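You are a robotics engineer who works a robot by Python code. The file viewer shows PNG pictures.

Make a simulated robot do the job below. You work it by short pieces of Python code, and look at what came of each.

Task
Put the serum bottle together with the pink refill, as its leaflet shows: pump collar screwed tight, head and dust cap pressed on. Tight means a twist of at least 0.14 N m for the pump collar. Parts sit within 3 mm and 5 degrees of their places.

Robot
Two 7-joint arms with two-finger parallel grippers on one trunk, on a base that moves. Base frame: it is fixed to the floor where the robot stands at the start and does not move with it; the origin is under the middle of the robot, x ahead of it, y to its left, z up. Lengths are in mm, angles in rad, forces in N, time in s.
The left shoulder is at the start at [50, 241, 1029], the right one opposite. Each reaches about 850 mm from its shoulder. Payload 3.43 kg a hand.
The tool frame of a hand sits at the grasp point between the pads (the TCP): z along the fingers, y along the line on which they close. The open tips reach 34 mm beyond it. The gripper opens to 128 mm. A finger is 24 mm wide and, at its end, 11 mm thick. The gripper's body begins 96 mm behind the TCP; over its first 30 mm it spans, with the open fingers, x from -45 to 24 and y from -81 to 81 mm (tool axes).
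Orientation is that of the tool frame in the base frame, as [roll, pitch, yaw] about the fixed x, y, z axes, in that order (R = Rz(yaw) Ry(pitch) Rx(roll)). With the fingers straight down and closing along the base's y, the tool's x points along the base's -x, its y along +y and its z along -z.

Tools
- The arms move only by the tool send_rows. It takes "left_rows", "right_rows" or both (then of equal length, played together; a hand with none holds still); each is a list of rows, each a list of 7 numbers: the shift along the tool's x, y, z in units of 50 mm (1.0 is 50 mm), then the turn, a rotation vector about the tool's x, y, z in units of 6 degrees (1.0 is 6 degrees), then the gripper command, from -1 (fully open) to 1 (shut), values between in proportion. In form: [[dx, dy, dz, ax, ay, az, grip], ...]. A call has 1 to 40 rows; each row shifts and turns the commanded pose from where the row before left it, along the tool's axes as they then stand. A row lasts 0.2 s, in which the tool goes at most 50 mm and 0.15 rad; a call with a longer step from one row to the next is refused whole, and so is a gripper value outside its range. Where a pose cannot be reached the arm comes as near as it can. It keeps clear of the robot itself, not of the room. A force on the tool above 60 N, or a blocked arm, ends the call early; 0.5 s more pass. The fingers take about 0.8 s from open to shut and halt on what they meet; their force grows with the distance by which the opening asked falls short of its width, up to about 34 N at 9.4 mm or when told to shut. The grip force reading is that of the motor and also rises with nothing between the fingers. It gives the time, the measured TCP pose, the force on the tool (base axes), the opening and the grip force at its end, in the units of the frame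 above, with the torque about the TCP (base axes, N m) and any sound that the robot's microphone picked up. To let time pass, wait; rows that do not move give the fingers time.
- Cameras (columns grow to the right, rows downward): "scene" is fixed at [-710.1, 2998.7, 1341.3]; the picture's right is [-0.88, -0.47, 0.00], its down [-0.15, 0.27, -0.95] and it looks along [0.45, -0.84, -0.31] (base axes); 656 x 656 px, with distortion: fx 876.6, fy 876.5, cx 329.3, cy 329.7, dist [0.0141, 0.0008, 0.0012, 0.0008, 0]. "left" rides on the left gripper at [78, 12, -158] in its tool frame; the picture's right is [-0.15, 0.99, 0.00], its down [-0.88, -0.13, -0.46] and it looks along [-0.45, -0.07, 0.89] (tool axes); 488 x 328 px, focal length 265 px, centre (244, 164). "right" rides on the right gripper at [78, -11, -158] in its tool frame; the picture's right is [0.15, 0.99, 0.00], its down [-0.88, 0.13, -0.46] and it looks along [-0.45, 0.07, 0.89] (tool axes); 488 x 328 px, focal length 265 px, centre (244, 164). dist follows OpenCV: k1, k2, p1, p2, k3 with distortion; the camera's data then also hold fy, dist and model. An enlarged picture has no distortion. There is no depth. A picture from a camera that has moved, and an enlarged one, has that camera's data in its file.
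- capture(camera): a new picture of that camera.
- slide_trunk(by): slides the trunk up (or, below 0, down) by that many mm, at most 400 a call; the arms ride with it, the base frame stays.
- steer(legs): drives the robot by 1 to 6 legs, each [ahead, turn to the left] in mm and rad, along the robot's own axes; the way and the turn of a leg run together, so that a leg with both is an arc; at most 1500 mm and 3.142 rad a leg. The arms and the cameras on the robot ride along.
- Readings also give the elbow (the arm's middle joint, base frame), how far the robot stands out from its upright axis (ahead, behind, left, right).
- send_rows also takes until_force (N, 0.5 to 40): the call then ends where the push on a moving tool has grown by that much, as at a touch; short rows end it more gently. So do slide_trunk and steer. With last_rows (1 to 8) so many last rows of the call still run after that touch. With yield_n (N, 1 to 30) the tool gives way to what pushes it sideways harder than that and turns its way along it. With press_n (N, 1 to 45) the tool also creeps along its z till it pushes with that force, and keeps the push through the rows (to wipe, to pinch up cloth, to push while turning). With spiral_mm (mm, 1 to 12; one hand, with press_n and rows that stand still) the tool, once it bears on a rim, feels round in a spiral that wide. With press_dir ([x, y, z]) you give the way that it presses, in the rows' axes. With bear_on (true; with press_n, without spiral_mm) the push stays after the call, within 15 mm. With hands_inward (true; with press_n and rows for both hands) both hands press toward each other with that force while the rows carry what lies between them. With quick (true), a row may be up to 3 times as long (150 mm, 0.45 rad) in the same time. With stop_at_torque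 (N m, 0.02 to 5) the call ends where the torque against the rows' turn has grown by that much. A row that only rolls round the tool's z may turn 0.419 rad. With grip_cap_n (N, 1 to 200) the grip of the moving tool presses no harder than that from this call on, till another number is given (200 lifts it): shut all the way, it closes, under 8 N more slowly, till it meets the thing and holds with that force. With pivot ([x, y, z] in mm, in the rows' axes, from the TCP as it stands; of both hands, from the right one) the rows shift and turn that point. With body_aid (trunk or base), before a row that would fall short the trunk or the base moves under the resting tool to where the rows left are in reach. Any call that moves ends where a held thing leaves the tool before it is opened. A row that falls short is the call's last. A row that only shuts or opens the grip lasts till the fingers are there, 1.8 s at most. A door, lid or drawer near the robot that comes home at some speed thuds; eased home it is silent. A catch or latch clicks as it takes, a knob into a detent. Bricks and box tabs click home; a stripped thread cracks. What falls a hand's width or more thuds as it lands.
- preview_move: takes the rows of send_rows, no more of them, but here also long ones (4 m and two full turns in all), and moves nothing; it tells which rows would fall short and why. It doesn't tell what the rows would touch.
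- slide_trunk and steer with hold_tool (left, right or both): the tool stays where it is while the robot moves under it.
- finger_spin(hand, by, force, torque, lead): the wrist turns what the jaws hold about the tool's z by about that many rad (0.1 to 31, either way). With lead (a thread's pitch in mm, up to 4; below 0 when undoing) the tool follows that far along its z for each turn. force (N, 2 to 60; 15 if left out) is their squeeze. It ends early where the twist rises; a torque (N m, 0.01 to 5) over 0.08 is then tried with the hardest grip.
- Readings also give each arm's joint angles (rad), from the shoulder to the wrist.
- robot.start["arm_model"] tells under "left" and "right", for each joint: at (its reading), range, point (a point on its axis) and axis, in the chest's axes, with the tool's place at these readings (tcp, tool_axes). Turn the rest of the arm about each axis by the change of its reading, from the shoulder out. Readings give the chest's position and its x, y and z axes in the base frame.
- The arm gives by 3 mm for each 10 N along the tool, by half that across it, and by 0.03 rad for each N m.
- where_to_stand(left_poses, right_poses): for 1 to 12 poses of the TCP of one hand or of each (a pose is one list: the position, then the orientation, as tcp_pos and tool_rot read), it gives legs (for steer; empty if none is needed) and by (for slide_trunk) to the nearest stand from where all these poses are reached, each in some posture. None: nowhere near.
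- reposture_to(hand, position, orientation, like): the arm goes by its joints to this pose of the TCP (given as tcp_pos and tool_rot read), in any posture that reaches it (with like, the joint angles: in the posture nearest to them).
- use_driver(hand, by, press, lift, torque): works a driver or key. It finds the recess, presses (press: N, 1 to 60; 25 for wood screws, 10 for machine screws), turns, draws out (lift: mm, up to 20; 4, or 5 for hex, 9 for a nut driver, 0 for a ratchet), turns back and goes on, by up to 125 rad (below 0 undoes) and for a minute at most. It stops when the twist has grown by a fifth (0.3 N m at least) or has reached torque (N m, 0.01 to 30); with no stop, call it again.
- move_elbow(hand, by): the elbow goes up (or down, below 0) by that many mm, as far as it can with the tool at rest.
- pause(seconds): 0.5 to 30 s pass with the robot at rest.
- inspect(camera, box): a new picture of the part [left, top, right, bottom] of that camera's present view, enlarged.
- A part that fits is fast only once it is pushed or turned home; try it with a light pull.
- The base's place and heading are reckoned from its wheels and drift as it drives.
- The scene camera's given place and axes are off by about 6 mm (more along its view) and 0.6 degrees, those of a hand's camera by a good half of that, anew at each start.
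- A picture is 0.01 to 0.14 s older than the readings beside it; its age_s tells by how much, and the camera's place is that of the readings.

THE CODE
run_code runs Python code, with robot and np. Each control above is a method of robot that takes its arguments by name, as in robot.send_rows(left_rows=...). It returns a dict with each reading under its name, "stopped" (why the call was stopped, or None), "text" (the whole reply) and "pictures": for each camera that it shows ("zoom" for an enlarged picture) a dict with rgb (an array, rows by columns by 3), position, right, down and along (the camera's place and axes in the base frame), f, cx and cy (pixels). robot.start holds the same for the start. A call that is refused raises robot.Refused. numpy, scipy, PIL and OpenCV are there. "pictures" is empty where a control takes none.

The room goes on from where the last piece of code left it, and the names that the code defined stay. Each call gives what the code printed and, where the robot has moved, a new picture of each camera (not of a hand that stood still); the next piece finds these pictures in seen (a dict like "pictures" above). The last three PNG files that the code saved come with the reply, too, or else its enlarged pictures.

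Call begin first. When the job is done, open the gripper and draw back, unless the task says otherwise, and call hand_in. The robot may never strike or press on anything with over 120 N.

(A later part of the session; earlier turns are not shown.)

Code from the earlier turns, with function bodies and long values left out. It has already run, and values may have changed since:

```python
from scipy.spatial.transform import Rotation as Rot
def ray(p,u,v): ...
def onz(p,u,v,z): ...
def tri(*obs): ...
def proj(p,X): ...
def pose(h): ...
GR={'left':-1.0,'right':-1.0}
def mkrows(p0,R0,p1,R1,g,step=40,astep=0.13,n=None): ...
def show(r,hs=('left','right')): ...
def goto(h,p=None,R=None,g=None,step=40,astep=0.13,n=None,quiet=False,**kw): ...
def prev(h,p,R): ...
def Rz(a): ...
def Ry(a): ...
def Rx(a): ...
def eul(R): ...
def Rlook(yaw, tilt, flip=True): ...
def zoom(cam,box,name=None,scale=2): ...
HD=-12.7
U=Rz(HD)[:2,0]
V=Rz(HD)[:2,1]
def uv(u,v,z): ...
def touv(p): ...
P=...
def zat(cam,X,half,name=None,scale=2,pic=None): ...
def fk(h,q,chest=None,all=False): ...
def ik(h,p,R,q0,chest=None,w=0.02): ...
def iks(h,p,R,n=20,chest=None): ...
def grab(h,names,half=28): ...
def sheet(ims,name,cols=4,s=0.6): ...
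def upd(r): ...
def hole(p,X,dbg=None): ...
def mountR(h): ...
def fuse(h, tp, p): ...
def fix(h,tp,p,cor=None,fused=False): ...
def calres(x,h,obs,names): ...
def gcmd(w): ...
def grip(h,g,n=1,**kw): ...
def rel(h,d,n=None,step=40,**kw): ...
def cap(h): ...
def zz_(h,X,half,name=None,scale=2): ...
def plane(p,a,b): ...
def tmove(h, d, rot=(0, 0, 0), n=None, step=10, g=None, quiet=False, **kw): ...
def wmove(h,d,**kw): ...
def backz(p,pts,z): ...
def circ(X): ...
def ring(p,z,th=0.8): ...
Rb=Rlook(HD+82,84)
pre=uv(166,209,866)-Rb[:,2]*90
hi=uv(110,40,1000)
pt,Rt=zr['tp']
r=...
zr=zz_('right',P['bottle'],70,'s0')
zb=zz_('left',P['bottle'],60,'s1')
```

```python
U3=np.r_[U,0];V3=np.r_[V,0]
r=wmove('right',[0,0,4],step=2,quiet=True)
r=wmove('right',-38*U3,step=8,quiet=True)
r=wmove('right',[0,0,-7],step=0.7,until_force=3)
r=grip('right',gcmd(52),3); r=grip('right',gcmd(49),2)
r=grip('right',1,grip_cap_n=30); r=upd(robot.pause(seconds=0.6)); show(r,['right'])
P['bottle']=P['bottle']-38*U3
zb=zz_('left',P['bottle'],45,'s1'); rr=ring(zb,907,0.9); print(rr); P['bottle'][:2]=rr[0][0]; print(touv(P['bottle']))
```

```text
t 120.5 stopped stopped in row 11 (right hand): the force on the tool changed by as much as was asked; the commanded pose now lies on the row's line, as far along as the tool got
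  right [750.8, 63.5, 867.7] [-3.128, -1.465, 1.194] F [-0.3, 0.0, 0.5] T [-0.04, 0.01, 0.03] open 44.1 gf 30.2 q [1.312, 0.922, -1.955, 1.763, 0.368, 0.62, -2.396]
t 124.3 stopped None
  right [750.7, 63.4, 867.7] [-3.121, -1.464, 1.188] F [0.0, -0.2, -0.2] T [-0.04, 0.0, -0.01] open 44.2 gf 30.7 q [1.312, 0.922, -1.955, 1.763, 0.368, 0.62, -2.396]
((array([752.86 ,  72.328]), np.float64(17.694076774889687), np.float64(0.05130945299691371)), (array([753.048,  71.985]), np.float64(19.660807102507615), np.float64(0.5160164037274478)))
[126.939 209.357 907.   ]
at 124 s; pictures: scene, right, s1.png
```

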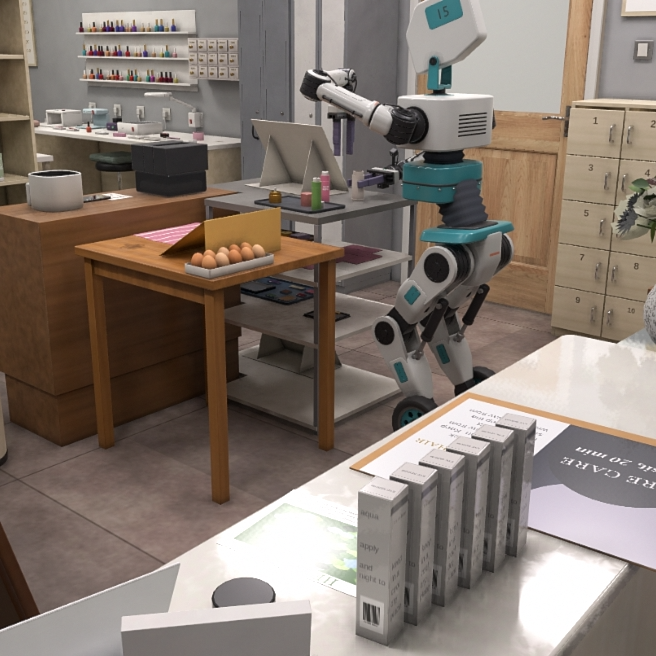

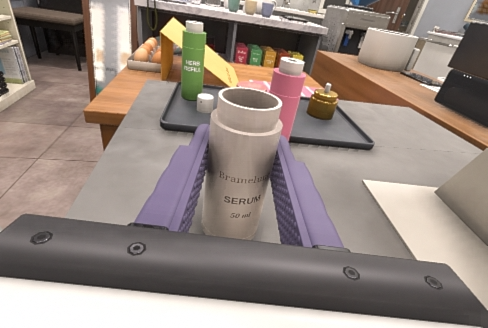

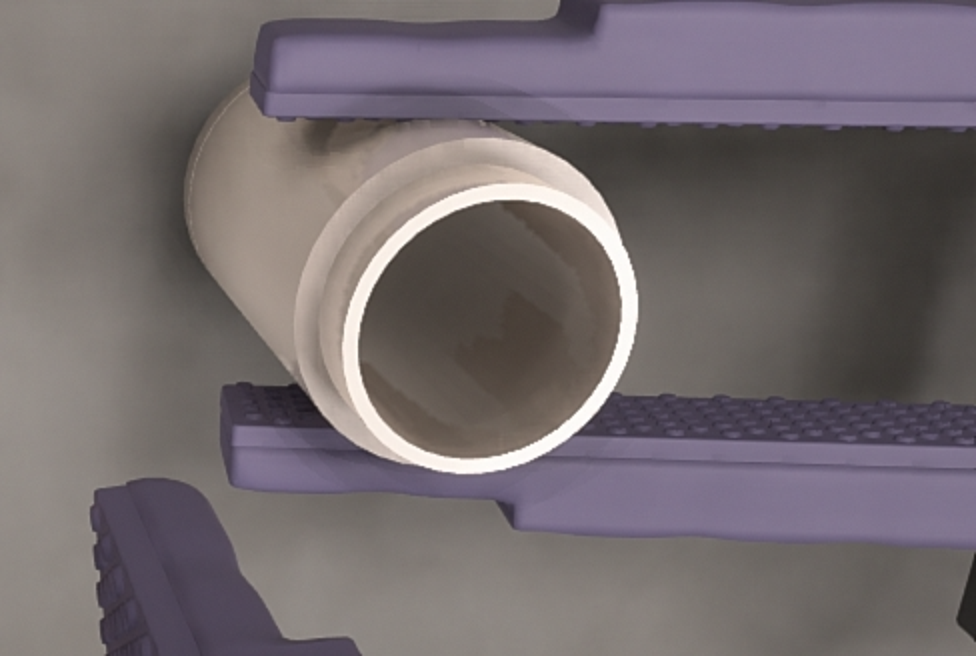

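```python
RL=Rlook(HD-8,0)
r=goto('left',P['pink']+[0,0,90],RL,g=gcmd(40),step=20)
r=goto('left',P['pink']+[0,0,50],RL,step=10)
def level(h,R):
    p=cap(h); Rt=p['tp'][1]; rv=Rot.from_matrix(Rt.T@R).as_rotvec(degrees=True); return rv
robot.pause(seconds=0.5)
za=zz_('left',P['pink'],32,'s0'); rr=ring(za,912); print(rr)
pt,Rt=za['tp']; print('in tool',Rt.T@(np.r_[rr[0][0],912]-pt),level('left',RL))
```

```text
t 125.6 stopped None
  left [838.2, 174.9, 1002.0] [3.141, 0.008, -0.363] F [0.1, -0.6, 0.0] T [0.02, -0.03, -0.02] open 39.8 gf 0.1 q [1.918, 0.342, -1.679, 1.382, -1.248, 1.648, 0.892]
t 127.0 stopped None
  left [838.9, 175.1, 962.7] [-3.14, -0.009, -0.362] F [0.6, -0.2, 0.5] T [-0.03, 0.01, 0.0] open 39.8 gf 0.0 q [1.862, 0.365, -1.71, 1.445, -1.306, 1.569, 0.922]
((array([837.626, 174.741]), np.float64(5.059650112235486), np.float64(0.03133720966181423)), (array([837.639, 174.754]), np.float64(12.007853595638126), np.float64(0.03662057044182221)))
in tool [-0.811  0.507 51.311] [-0.047 -0.502 -0.056]
at 128 s; pictures: scene, left, s0.png
```

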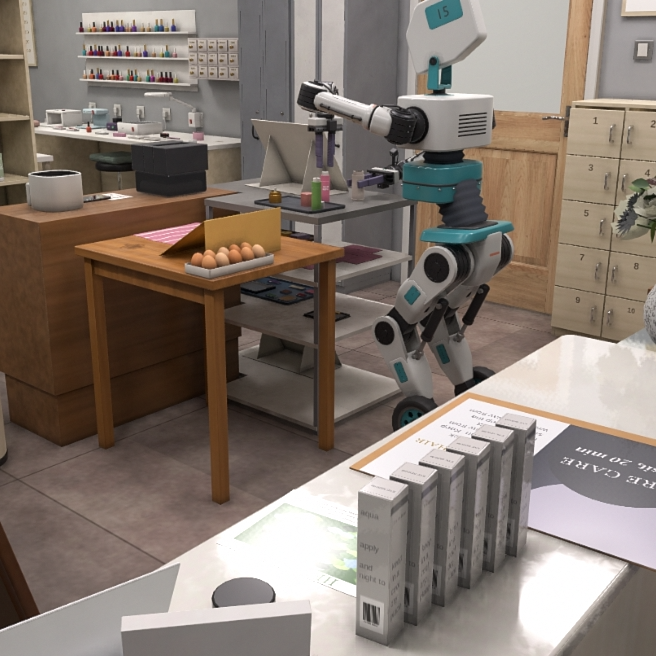

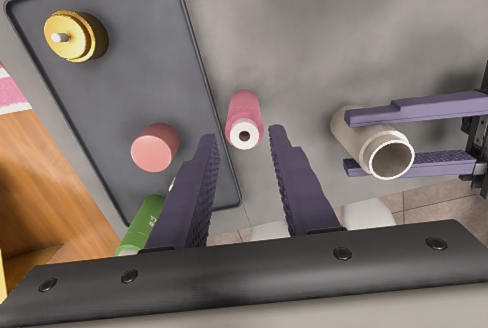

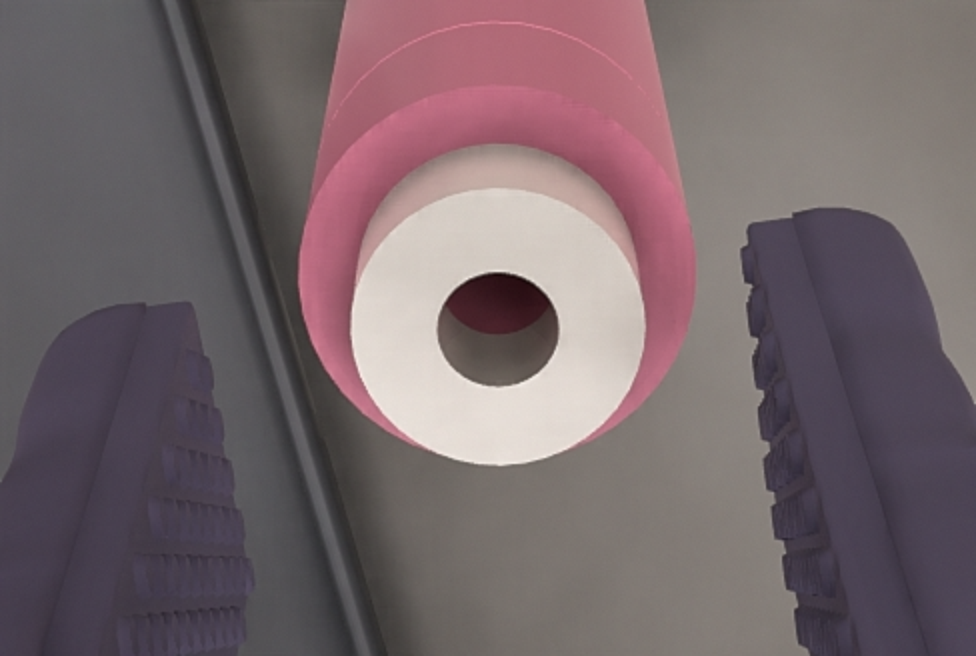

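```python
def settle(h,X,ztool,R=None,step=4,**kw):
    # bring world point X onto the tool axis at ztool, with orientation R
    p=cap(h); pt,Rt=p['tp']; R=Rt if R is None else R
    tgt=np.array(X)-R[:,2]*ztool
    return tmove(h,Rt.T@(tgt-pt),Rot.from_matrix(Rt.T@R).as_rotvec(degrees=True),step=step,**kw)
r=tmove('left',[-0.6,0.5,28.0],(0,-0.45,0),step=3,until_force=4)
robot.pause(seconds=0.5)
za=zz_('left',P['pink'],36,'s0'); zr=zz_('right',P['pink'],30,'s1')
pt,Rt=za['tp']; rr=ring(za,912); print('in tool',Rt.T@(np.r_[rr[0][0],912]-pt),level('left',RL))
```

```text
t 130.0 stopped None
  left [837.1, 174.0, 935.1] [-3.137, 0.002, -0.363] F [0.3, 0.4, 0.1] T [0.0, -0.01, 0.02] open 39.8 gf 0.0 q [1.817, 0.365, -1.731, 1.461, -1.335, 1.529, 0.932]
in tool [ 0.328 -0.997 23.193] [-0.19   0.028 -0.088]
at 131 s; pictures: scene, left, s0.png, s1.png
```

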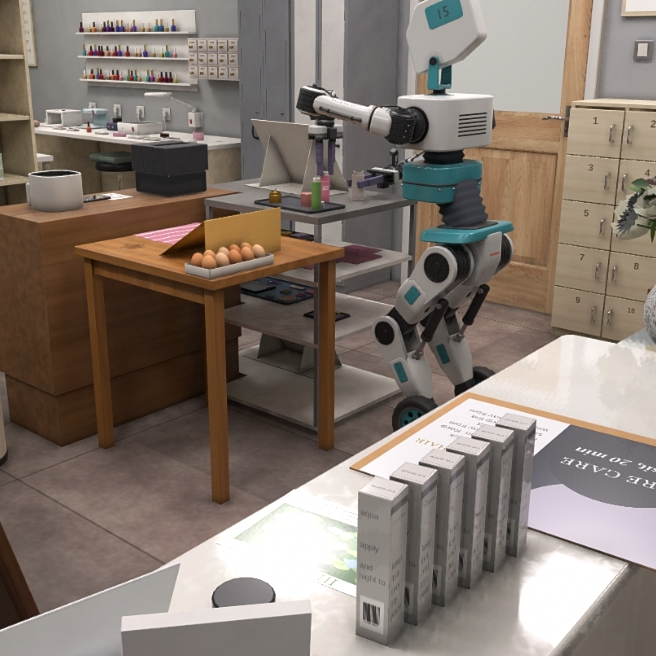

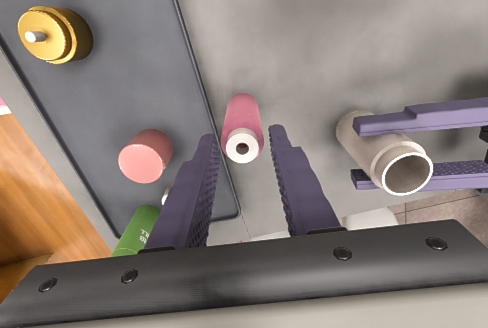

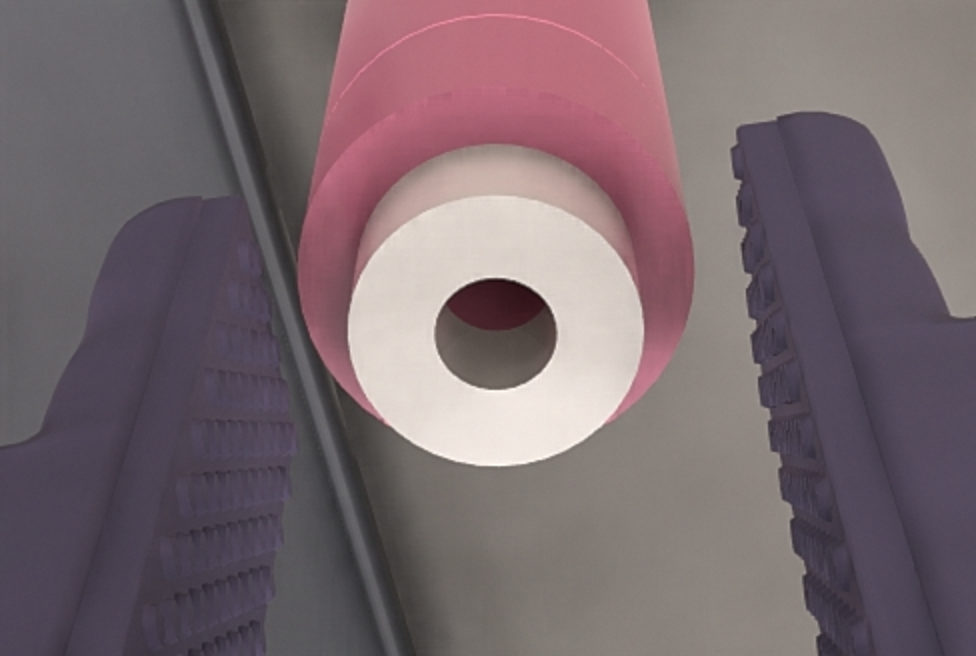

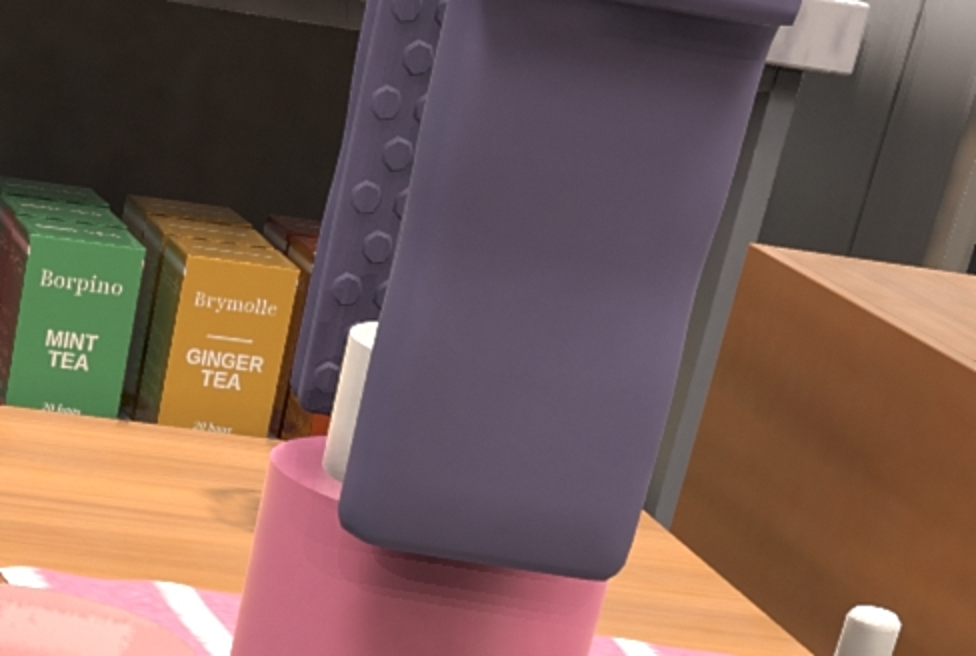

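```python
r=tmove('left',[0.1,-0.8,-0.6],n=2,quiet=True)
r=upd(robot.send_rows(left_rows=[[0,0,0,0,0,0,gcmd(w)] for w in (36,32,28,28)]))
r=grip('left',1,grip_cap_n=25); r=upd(robot.pause(seconds=0.6)); show(r,['left'])
za=zz_('left',P['pink'],45,'s0'); pt,Rt=za['tp']; rr=ring(za,912); held=Rt.T@(np.r_[rr[0][0],912]-pt); print('in tool',held,level('left',RL))
r=wmove('left',[0,0,15],step=4,quiet=True)
r=wmove('left',[0,0,115],step=20)
robot.pause(seconds=0.5)
p=cap('left'); za2=zz_('left',p['tp'][0]+p['tp'][1]@held,45,'s1')
```

```text
t 134.3 stopped None
  left [835.9, 173.4, 935.3] [-3.139, 0.0, -0.363] F [0.1, 0.1, -0.3] T [0.01, -0.02, 0.0] open 21.7 gf 18.8 q [1.817, 0.365, -1.73, 1.459, -1.335, 1.529, 0.93]
in tool [ -3.984 -10.835  23.535] [-0.069  0.019 -0.069]
t 137.1 stopped None
  left [837.6, 174.8, 1063.7] [-3.137, 0.002, -0.363] F [0.0, -0.3, -0.9] T [0.03, 0.0, 0.01] open 21.7 gf 19.7 q [1.998, 0.307, -1.614, 1.278, -1.201, 1.77, 0.857]
at 138 s; pictures: scene, left, s0.png, s1.png
```

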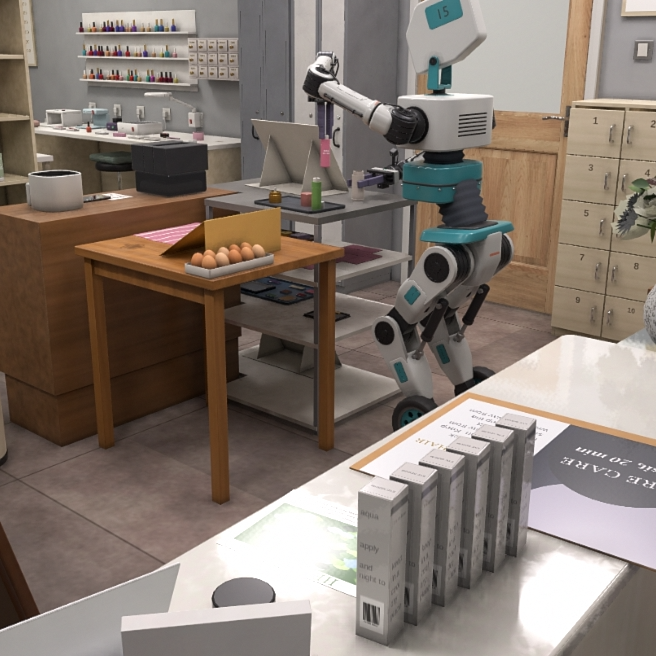

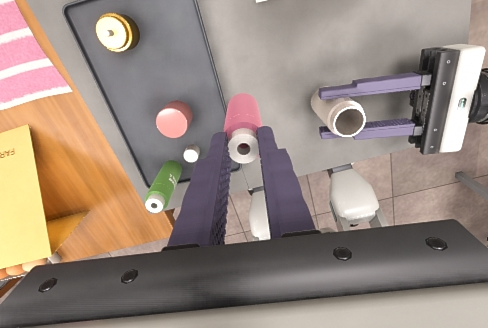

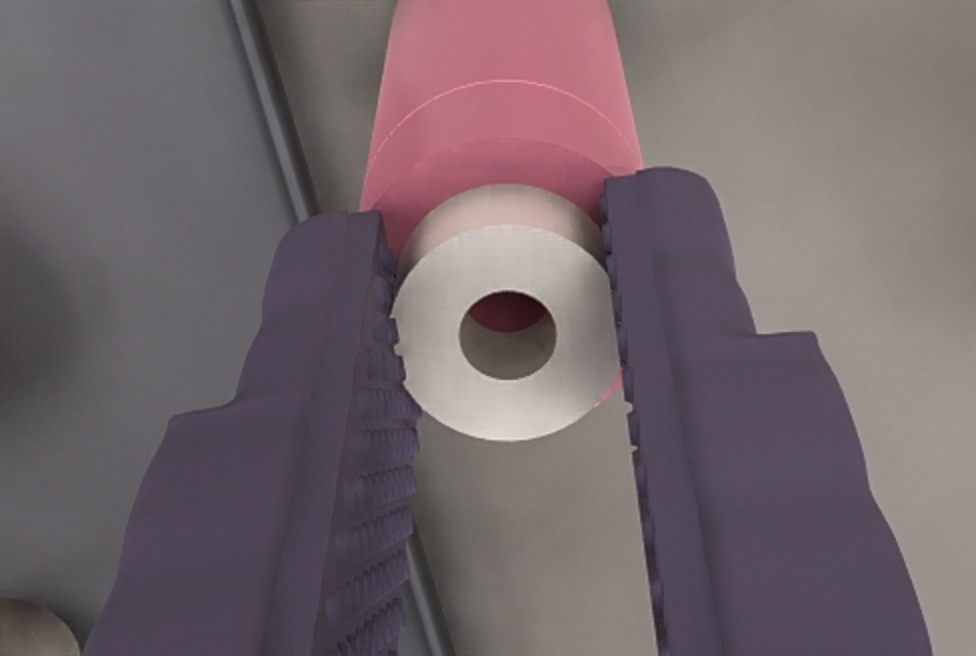

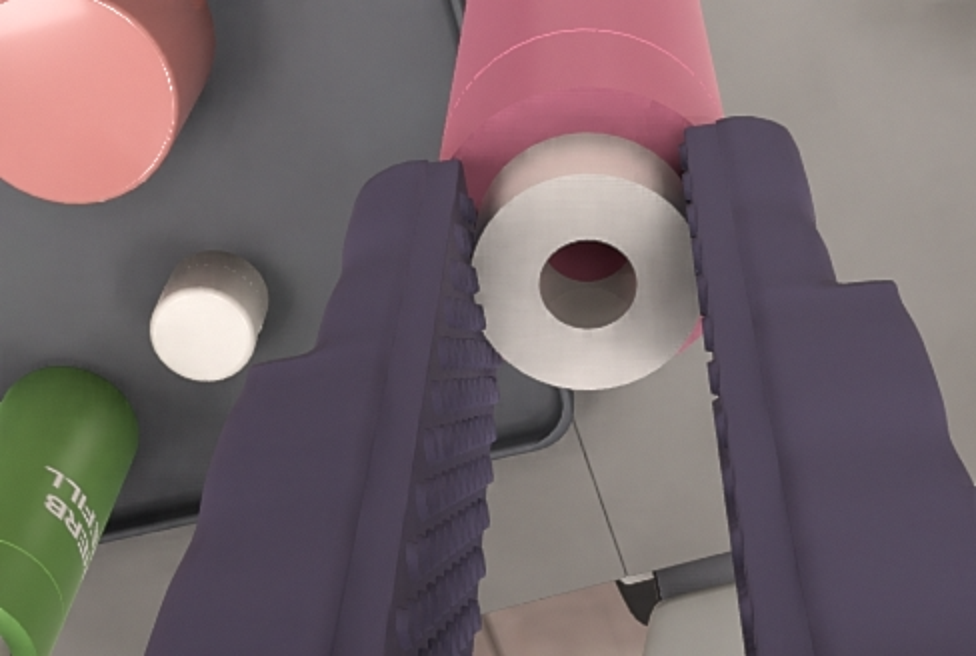

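```python
pt,Rt=za['tp']; held=Rt.T@(onz(za,507.5,335,912)-pt); print(held)
r=goto('left',P['bottle']+[0,0,157],RL,step=15)
robot.pause(seconds=0.5)
r=settle('left',P['bottle'],112+23.5+8,RL)
robot.pause(seconds=0.5)
zl=zz_('left',P['bottle'],30,'s0'); zr=zz_('right',P['bottle']+[0,0,15],62,'s1')
```

```text
[-0.191 -0.051 23.521]
t 139.9 stopped None
  left [752.9, 72.1, 1065.2] [3.138, -0.005, -0.364] F [-0.7, 0.7, -0.3] T [0.02, -0.02, -0.03] open 21.7 gf 18.7 q [2.039, 0.051, -1.585, 1.269, -1.127, 1.71, 1.108]
t 141.6 stopped None
  left [752.4, 71.5, 1050.5] [3.139, 0.001, -0.355] F [0.4, 0.9, -0.7] T [0.0, 0.0, -0.02] open 21.7 gf 19.2 q [2.016, 0.056, -1.599, 1.295, -1.14, 1.686, 1.124]
at 142 s; pictures: scene, left, s0.png, s1.png
```

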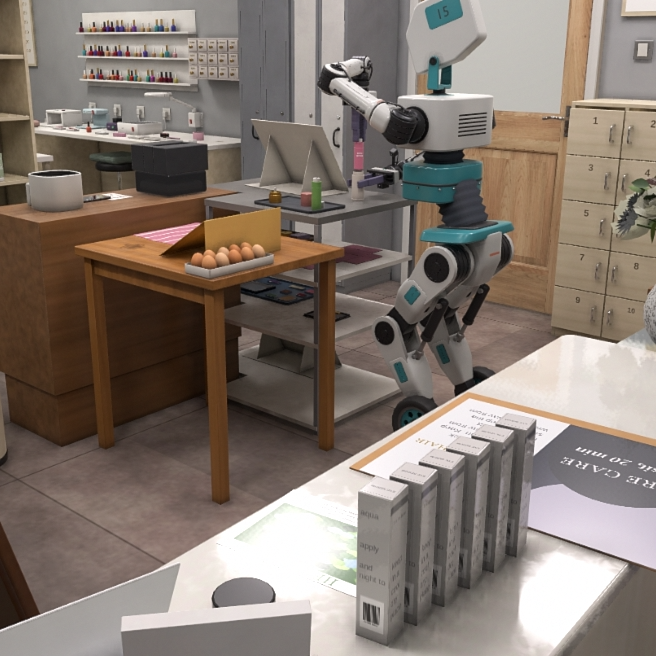

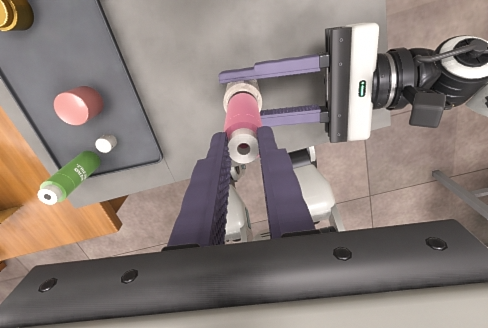

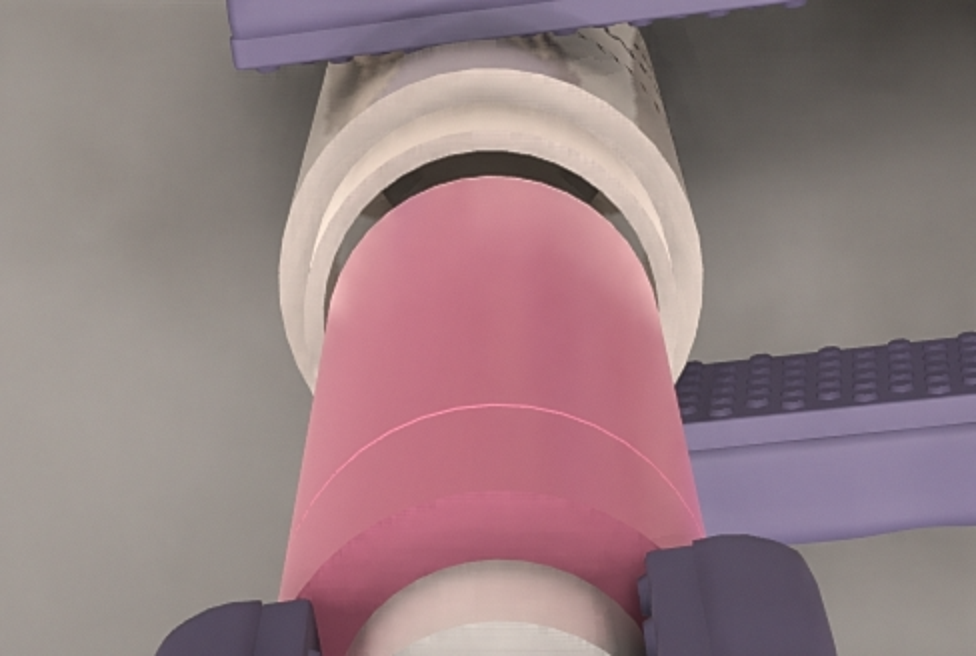

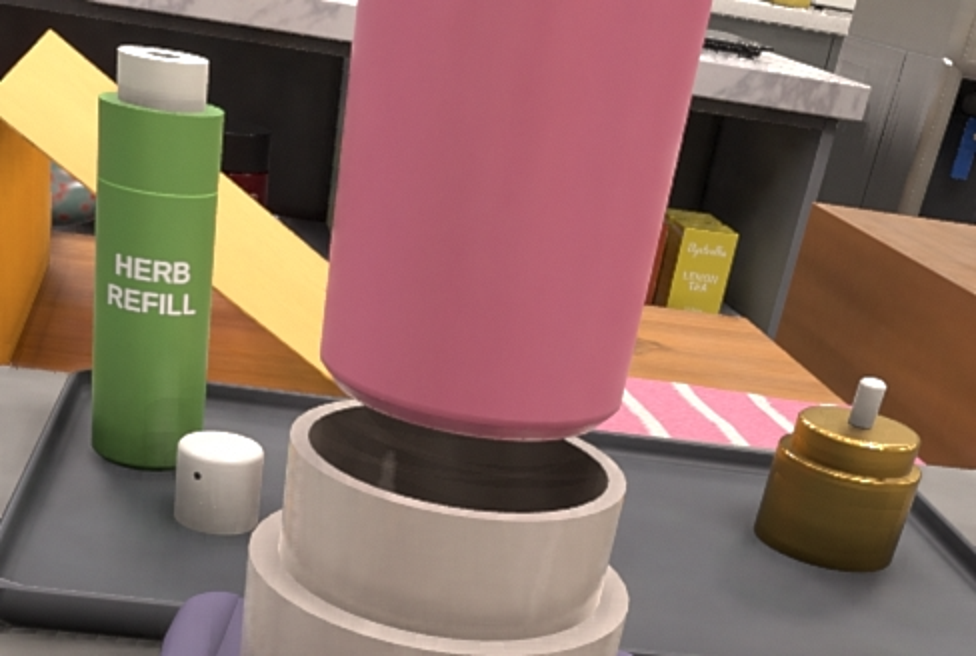

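```python
from scipy.ndimage import gaussian_filter1d
def edge(p,u,v,w=7):
    im=p['rgb'].astype(float)[v-1:v+2].mean(0)
    g=np.linalg.norm(gaussian_filter1d(im,1.0,axis=0,order=1),axis=1)
    i=u-w+int(np.argmax(g[u-w:u+w+1])); a,b,c=g[i-1:i+2]
    return (i+0.5*(a-c)/(a-2*b+c) if a-2*b+c<0 else i, v)
def sil(p,L,R_,X,auto=True):
    # lateral offset (mm, + = picture right) of a vertical cylinder from X, its radius and height
    if auto: L=edge(p,*L);R_=edge(p,*R_)
    o=p['position']; dv=np.array(X)[:2]-o[:2]; D=np.linalg.norm(dv); a0=np.arctan2(dv[1],dv[0]); az=[];zs=[]
    for u,v in (L,R_):
        _,d=ray(p,u,v); az.append((np.arctan2(d[1],d[0])-a0+np.pi)%(2*np.pi)-np.pi); zs.append(o[2]+d[2]/np.linalg.norm(d[:2])*D)
    left=np.array([-dv[1],dv[0],0])/D
    off=D*np.tan(np.mean(az))
    return dict(off=round(off,2),vec=off*left,r=round(D*np.sin(abs(az[0]-az[1])/2),2),z=np.round(zs,1),px=np.round([L[0],R_[0]],1))
B_=P['bottle']
print(sil(zr,(323,330),(629,370),B_)); print(sil(zr,(353,20),(702,50),B_))
print(sil(zr,(285,490),(619,530),B_)); print(sil(zr,(246,590),(626,630),B_))
print(sil(zl,(321,360),(669,350),B_)); print(sil(zl,(290,540),(699,510),B_))
print(sil(zl,(318,100),(654,100),B_)); print(sil(zl,(285,240),(696,220),B_))
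```

```text
{'off': np.float64(1.29), 'vec': array([-1.17 ,  0.535,  0.   ]), 'r': np.float64(16.97), 'z': array([919.4, 920.6]), 'px': array([321.8, 627. ])}
{'off': np.float64(0.91), 'vec': array([-0.826,  0.378,  0.   ]), 'r': np.float64(17.17), 'z': array([949.6, 952.2]), 'px': array([355.4, 704.6])}
{'off': np.float64(1.17), 'vec': array([-1.063,  0.486,  0.   ]), 'r': np.float64(19.61), 'z': array([900.4, 902.3]), 'px': array([283.5, 615.7])}
{'off': np.float64(1.19), 'vec': array([-1.081,  0.495,  0.   ]), 'r': np.float64(23.09), 'z': array([887.1, 890. ]), 'px': array([244.8, 621.9])}
{'off': np.float64(0.93), 'vec': array([-0.455, -0.807,  0.   ]), 'r': np.float64(17.15), 'z': array([927.3, 923.7]), 'px': array([319.5, 665.5])}
{'off': np.float64(1.18), 'vec': array([-0.582, -1.031,  0.   ]), 'r': np.float64(17.13), 'z': array([981.2, 973.9]), 'px': array([287.9, 699.9])}
{'off': np.float64(0.44), 'vec': array([-0.215, -0.381,  0.   ]), 'r': np.float64(23.44), 'z': array([803.9, 802.5]), 'px': array([317.6, 661.2])}
{'off': np.float64(0.61), 'vec': array([-0.298, -0.528,  0.   ]), 'r': np.float64(23.29), 'z': array([884.4, 873.9]), 'px': array([281.6, 693.6])}
at 142 s; pictures: none, as the robot has not moved
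```

```python
d=-0.1*np.array([-0.91,0.415,0])-0.2*np.array([-0.49,-0.87,0])
r=wmove('left',d,n=1,quiet=True)
r=wmove('left',[0,0,-20],step=1.5,until_force=3)
zr=zz_('right',P['bottle']+[0,0,15],62,'s1')
```

```text
t 145.4 stopped None
  left [753.2, 71.9, 1030.4] [3.139, 0.001, -0.355] F [-0.4, 0.9, -0.7] T [0.01, 0.06, -0.02] open 21.7 gf 18.9 q [1.988, 0.065, -1.618, 1.328, -1.161, 1.651, 1.136]
at 145 s; pictures: scene, left, s1.png
```

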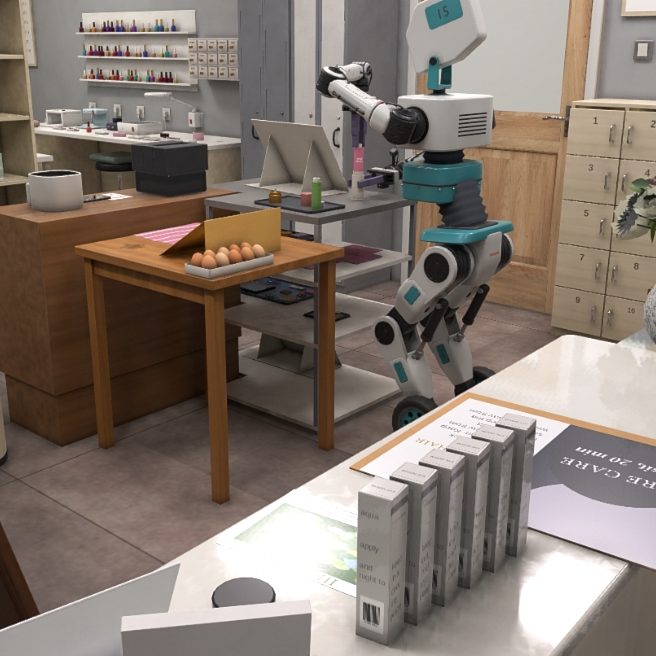

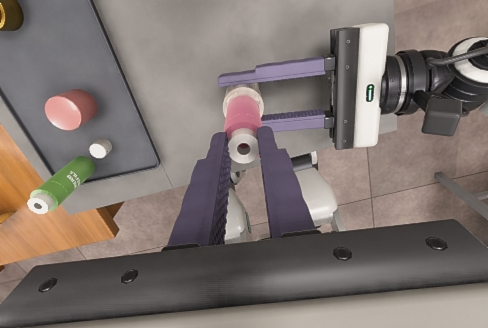

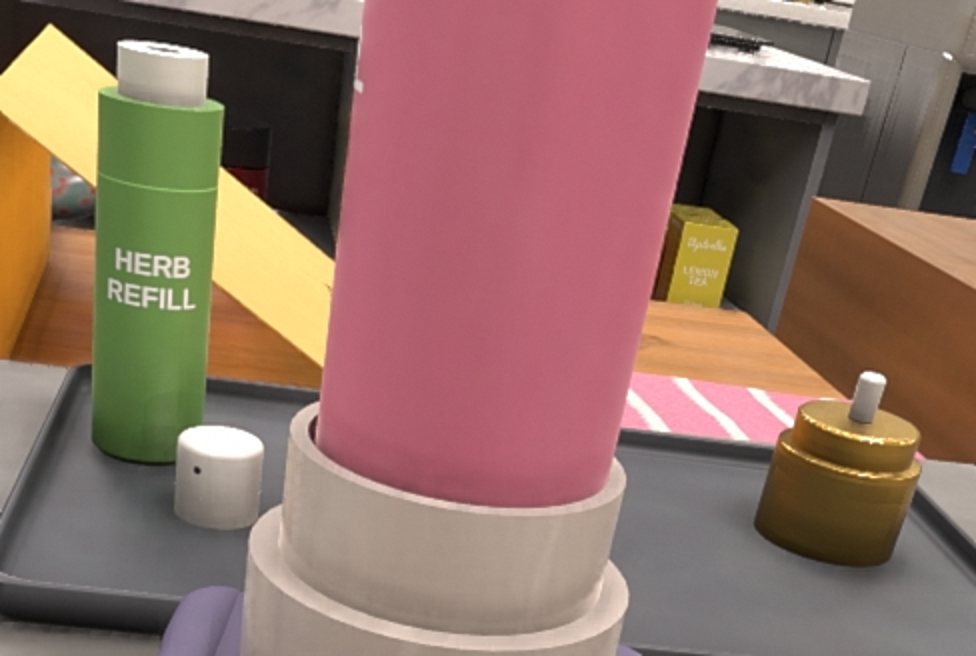

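```python
r=wmove('left',[0,0,-80],step=4,until_force=4)
if not r['stopped']:
    r=wmove('left',[0,0,-14],step=1,until_force=3)
zr=zz_('right',P['bottle']+[0,0,15],62,'s1'); zl=zz_('left',P['bottle'],45,'s0')
```

```text
t 149.8 stopped None
  left [752.3, 71.6, 949.7] [3.139, 0.001, -0.355] F [-0.2, 1.4, -0.1] T [0.01, -0.03, -0.01] open 21.7 gf 19.5 q [1.869, 0.084, -1.702, 1.438, -1.262, 1.51, 1.19]
t 152.5 stopped stopped in row 11 (left hand): the force on the tool changed by as much as was asked; the commanded pose now lies on the row's line, as far along as the tool got
  left [751.6, 72.2, 943.0] [3.141, 0.001, -0.355] F [-0.6, 0.0, -0.6] T [-0.04, -0.04, 0.0] open 21.7 gf 18.8 q [1.857, 0.086, -1.71, 1.443, -1.272, 1.497, 1.194]
at 152 s; pictures: scene, left, s1.png, s0.png
```

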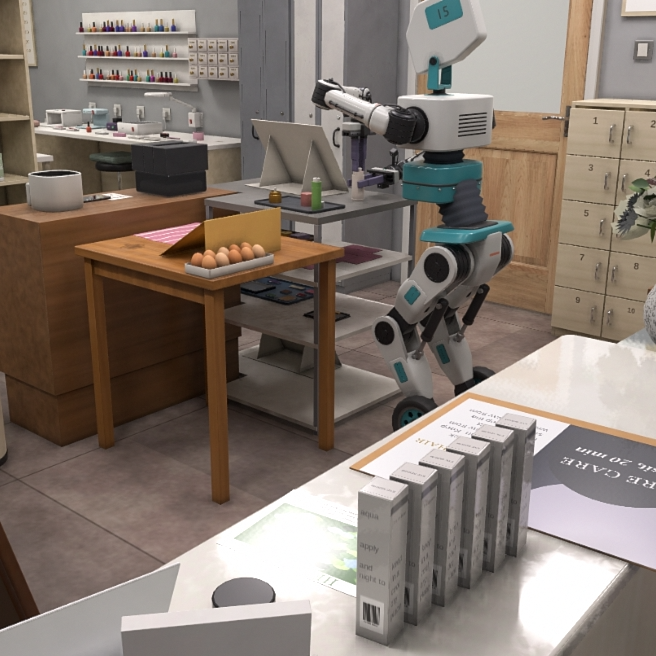

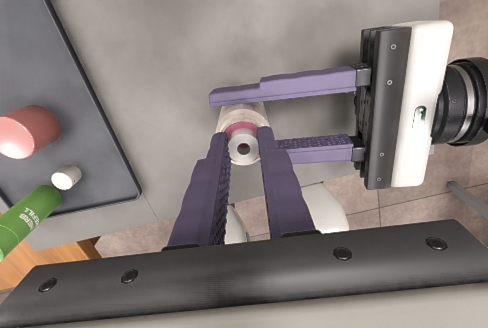

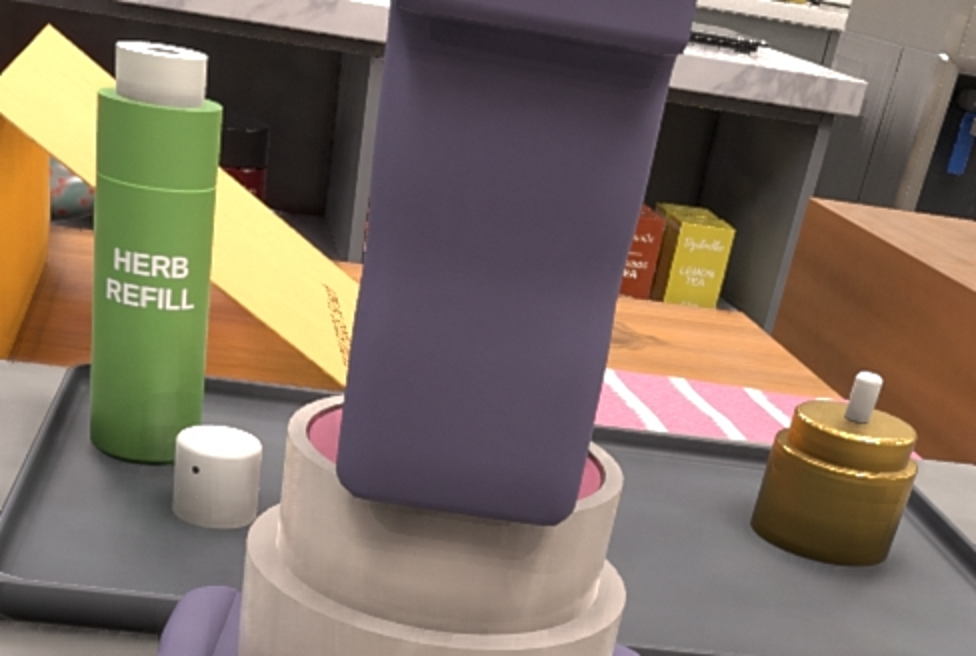

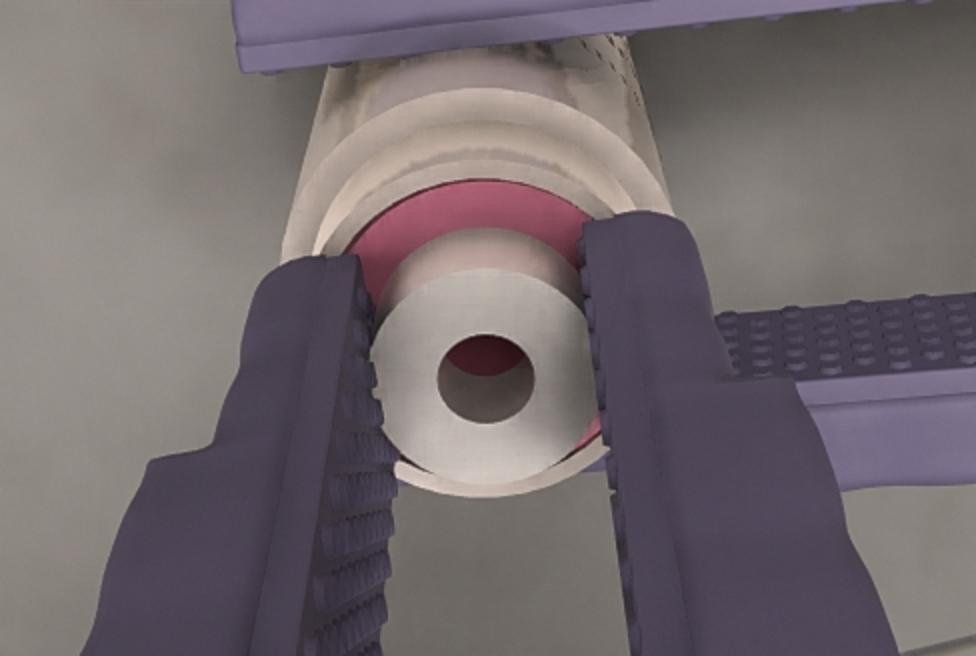

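```python
r=upd(robot.send_rows(left_rows=[[0,0,0,0,0,0,gcmd(w)] for w in (20,23,27,33,40,40)])); GR['left']=gcmd(40)
r=wmove('left',[0,0,50],step=12)
robot.pause(seconds=0.5)
zr=zz_('right',P['bottle']+[0,0,5],55,'s1'); zl=zz_('left',P['bottle'],36,'s0')
```

```text
t 156.0 stopped None
  left [752.8, 72.3, 993.5] [3.141, 0.001, -0.355] F [-0.6, 1.1, 0.0] T [-0.01, -0.03, -0.03] open 39.9 gf 0.1 q [1.929, 0.079, -1.651, 1.391, -1.211, 1.587, 1.168]
at 157 s; pictures: scene, left, s1.png, s0.png
```

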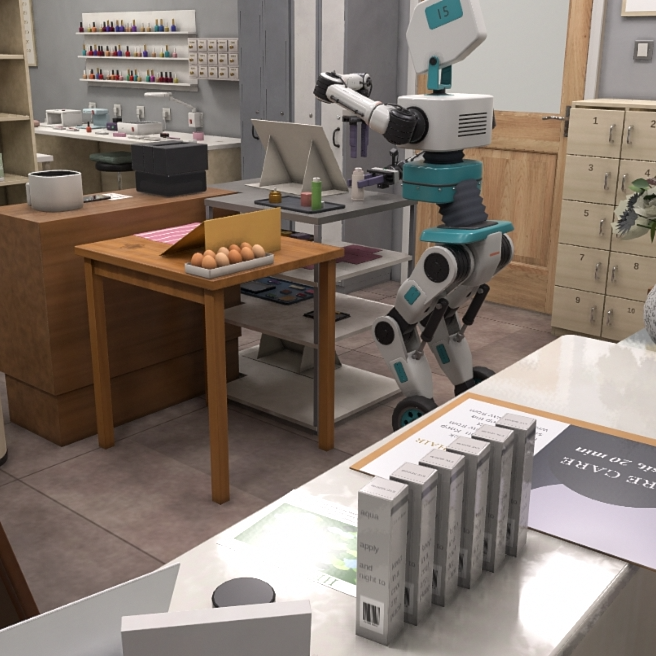

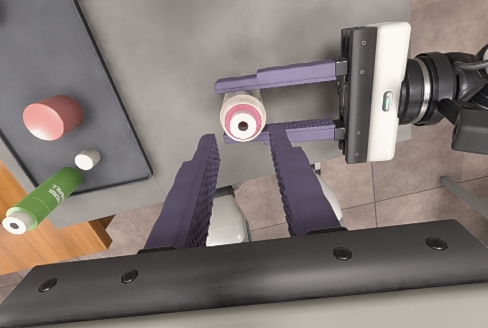

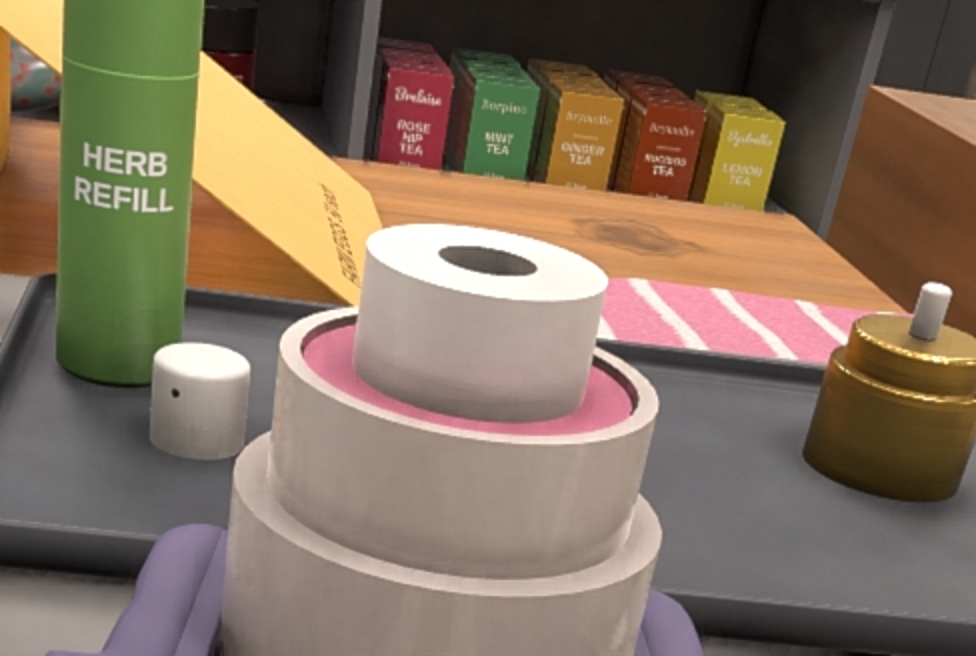

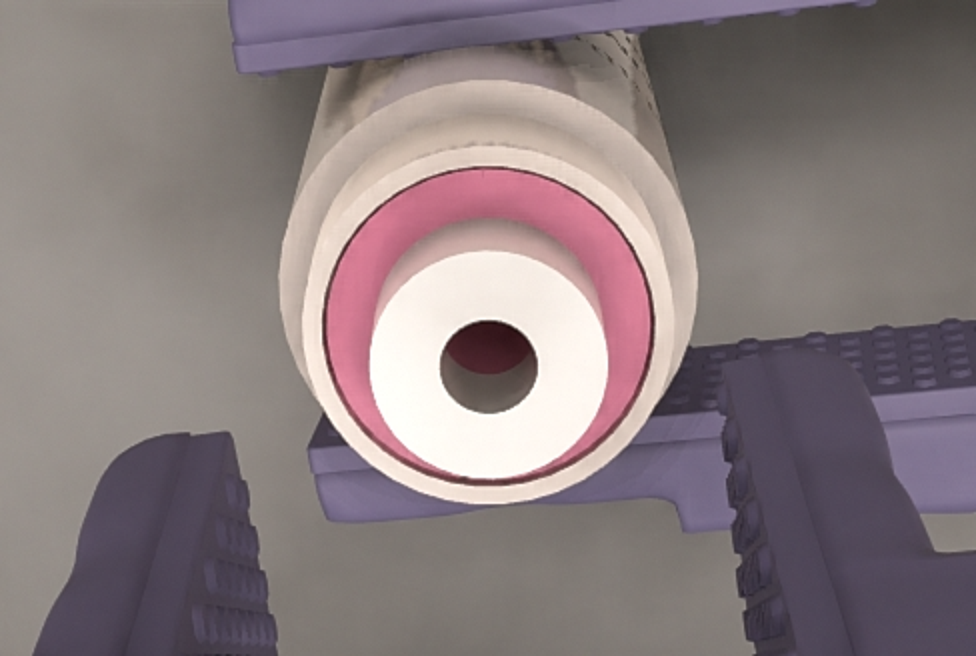

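```python
print(tri((zl,489,366),(zr,488,260)))
r=wmove('left',[0,0,20],step=20,quiet=True)
r=goto('left',P['stem']*[1,1,0]+[0,0,1000],RL,g=gcmd(62),step=30)
r=goto('left',P['stem']*[1,1,0]+[0,0,905],RL,step=20)
robot.pause(seconds=0.5)
zl=zz_('left',P['stem']-[0,0,20],42,'s0'); zr=zz_('right',P['stem']-[0,0,20],28,'s1')
```

```text
(array([752.211,  72.637, 918.769]), [0.5, 0.5])
t 159.9 stopped None
  left [980.8, 280.6, 999.5] [3.141, 0.0, -0.365] F [0.4, 0.6, -0.3] T [0.0, -0.04, 0.0] open 62.4 gf 0.2 q [1.841, 0.332, -1.71, 0.771, -1.356, 1.719, 0.293]
t 161.4 stopped None
  left [983.4, 282.4, 906.2] [-3.137, 0.0, -0.359] F [-0.2, -0.2, 0.8] T [0.02, 0.02, 0.01] open 62.4 gf 0.0 q [1.695, 0.386, -1.738, 0.88, -1.407, 1.552, 0.346]
at 162 s; pictures: scene, left, s0.png, s1.png
```

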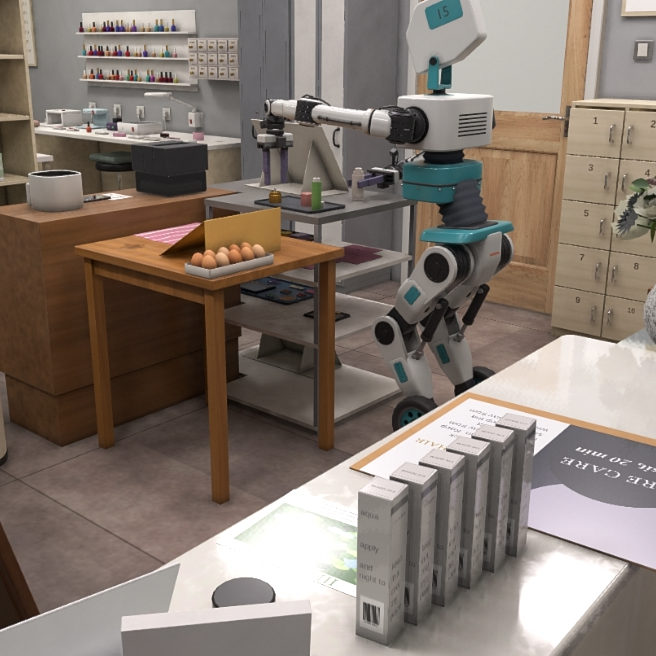

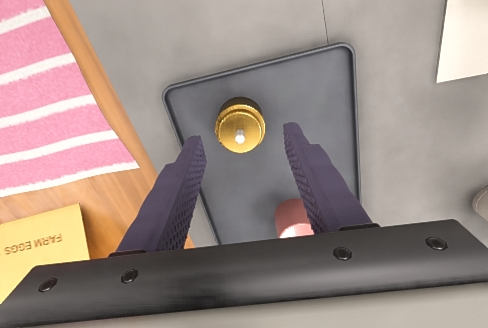

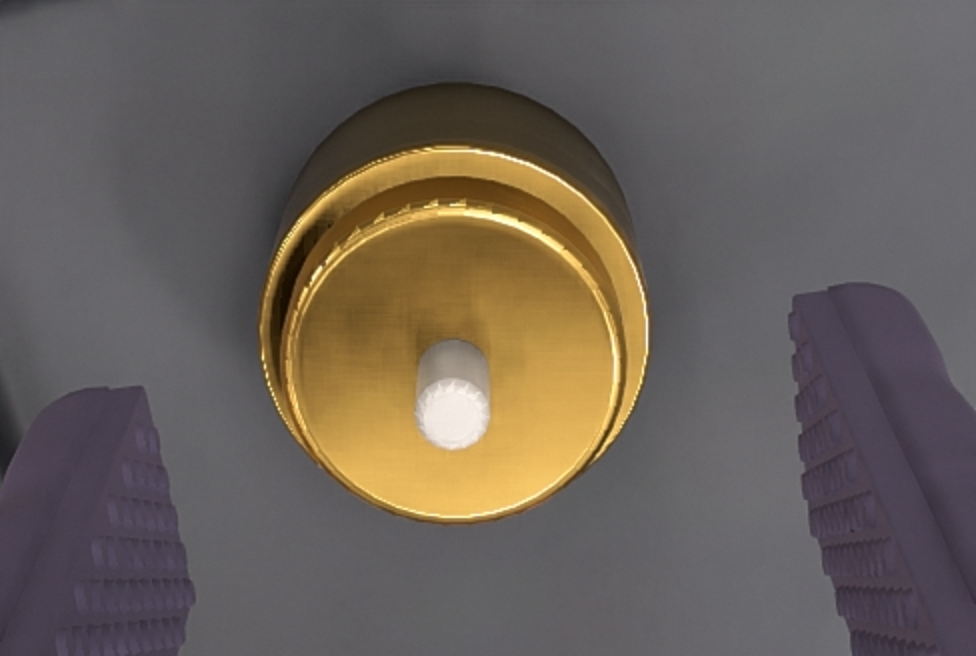

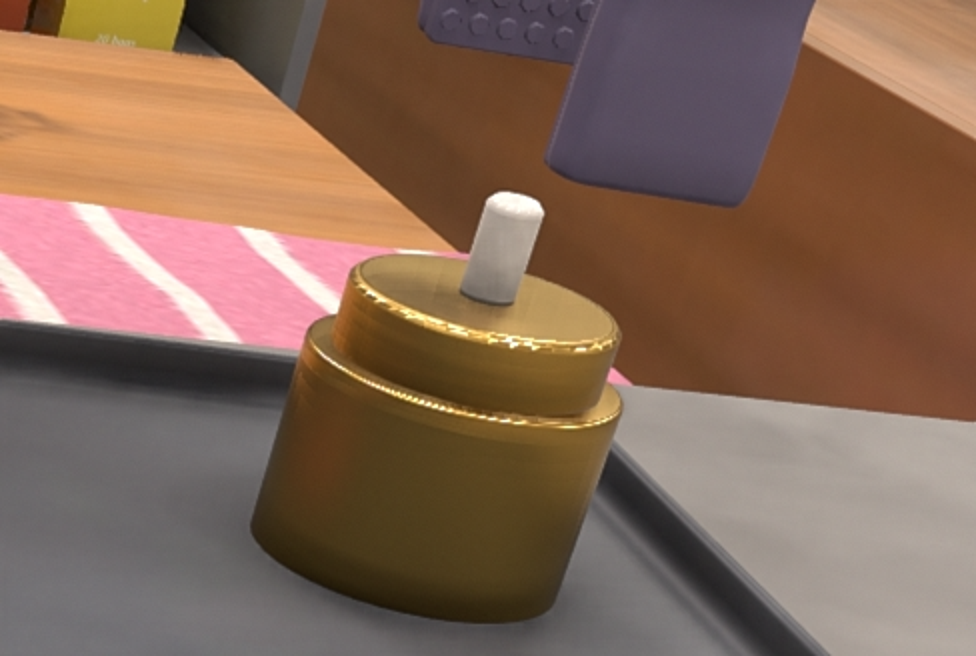

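```python
X,e=tri((zl,452,416),(zr,515,202)); print(X,e)
def zon(p,u,v,C,rad):
    # height at which the ray meets the vertical cylinder (near side); rad 0: closest approach
    o,d=ray(p,u,v); dd=d[:2]; w=o[:2]-np.array(C)[:2]
    a=dd@dd;b=2*w@dd;c=w@w-rad**2; D=b*b-4*a*c
    t=(-b-np.sqrt(max(D,0)))/(2*a); return round(o[2]+t*d[2],1)
print('stem top',zon(zr,515,202,X,0),'stem base',zon(zr,486,303,X,3.8),'top edge',zon(zr,472,338,X,19.3),'step',zon(zr,448,412,X,22.8),'bottom',zon(zr,385,607,X,23))
print(sil(zr,(272,460),(585,510),X),sil(zr,(477,240),(532,245),X),sil(zr,(342,305),(612,365),X))
for zc in (801,802,803,804): print(zc,circ(backz(zl,[(301,170),(340,120),(400,91),(455,83),(520,95),(580,130),(617,178)],zc)))
for zc in (828,830,832): print(zc,circ(backz(zl,[(259,335),(275,255),(335,183),(455,144),(570,185),(630,250),(649,330),(630,420)],zc)))
for zc in (839,841,843): print(zc,circ(backz(zl,[(282,365),(455,524),(625,365),(330,475),(570,485),(455,201)],zc)))
print(onz(zl,452,416,855))
```

```text
[981.911 286.871 853.727] [1.1, 1.1]
stem top 853.3 stem base 839.8 top edge 838.9 step 829.2 bottom 799.9
{'off': np.float64(-1.17), 'vec': array([ 0.9 , -0.74, -0.  ]), 'r': np.float64(23.03), 'z': array([809. , 813.7]), 'px': array([268. , 586.9])} {'off': np.float64(-1.19), 'vec': array([ 0.922, -0.758, -0.   ]), 'r': np.float64(4.07), 'z': array([846.9, 848.2]), 'px': array([473.3, 533.4])} {'off': np.float64(-1.3), 'vec': array([ 1.007, -0.828, -0.   ]), 'r': np.float64(19.53), 'z': array([833.7, 834.7]), 'px': array([339.5, 612.2])}
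801 (array([981.578, 287.703]), np.float64(23.637931848749183), np.float64(0.13707173820067917))
802 (array([981.846, 287.536]), np.float64(23.547984504620526), np.float64(0.13655015116457853))
803 (array([982.115, 287.369]), np.float64(23.458037160431324), np.float64(0.1360285641286734))
804 (array([982.383, 287.202]), np.float64(23.36808981628241), np.float64(0.1355069770926712))
828 (array([980.661, 288.072]), np.float64(23.481984293388287), np.float64(0.15022500725685103))
830 (array([981.266, 287.697]), np.float64(23.282813477821897), np.float64(0.14895082033804566))
832 (array([981.871, 287.321]), np.float64(23.083642662252032), np.float64(0.147676633419284))
839 (array([980.988, 287.747]), np.float64(19.721313277583075), np.float64(0.0981629990075187))
841 (array([981.621, 287.356]), np.float64(19.54585475625639), np.float64(0.09728965277484257))
843 (array([982.253, 286.965]), np.float64(19.370396234930087), np.float64(0.09641630654218047))
[981.47  287.418 855.   ]
at 162 s; pictures: none, as the robot has not moved
```

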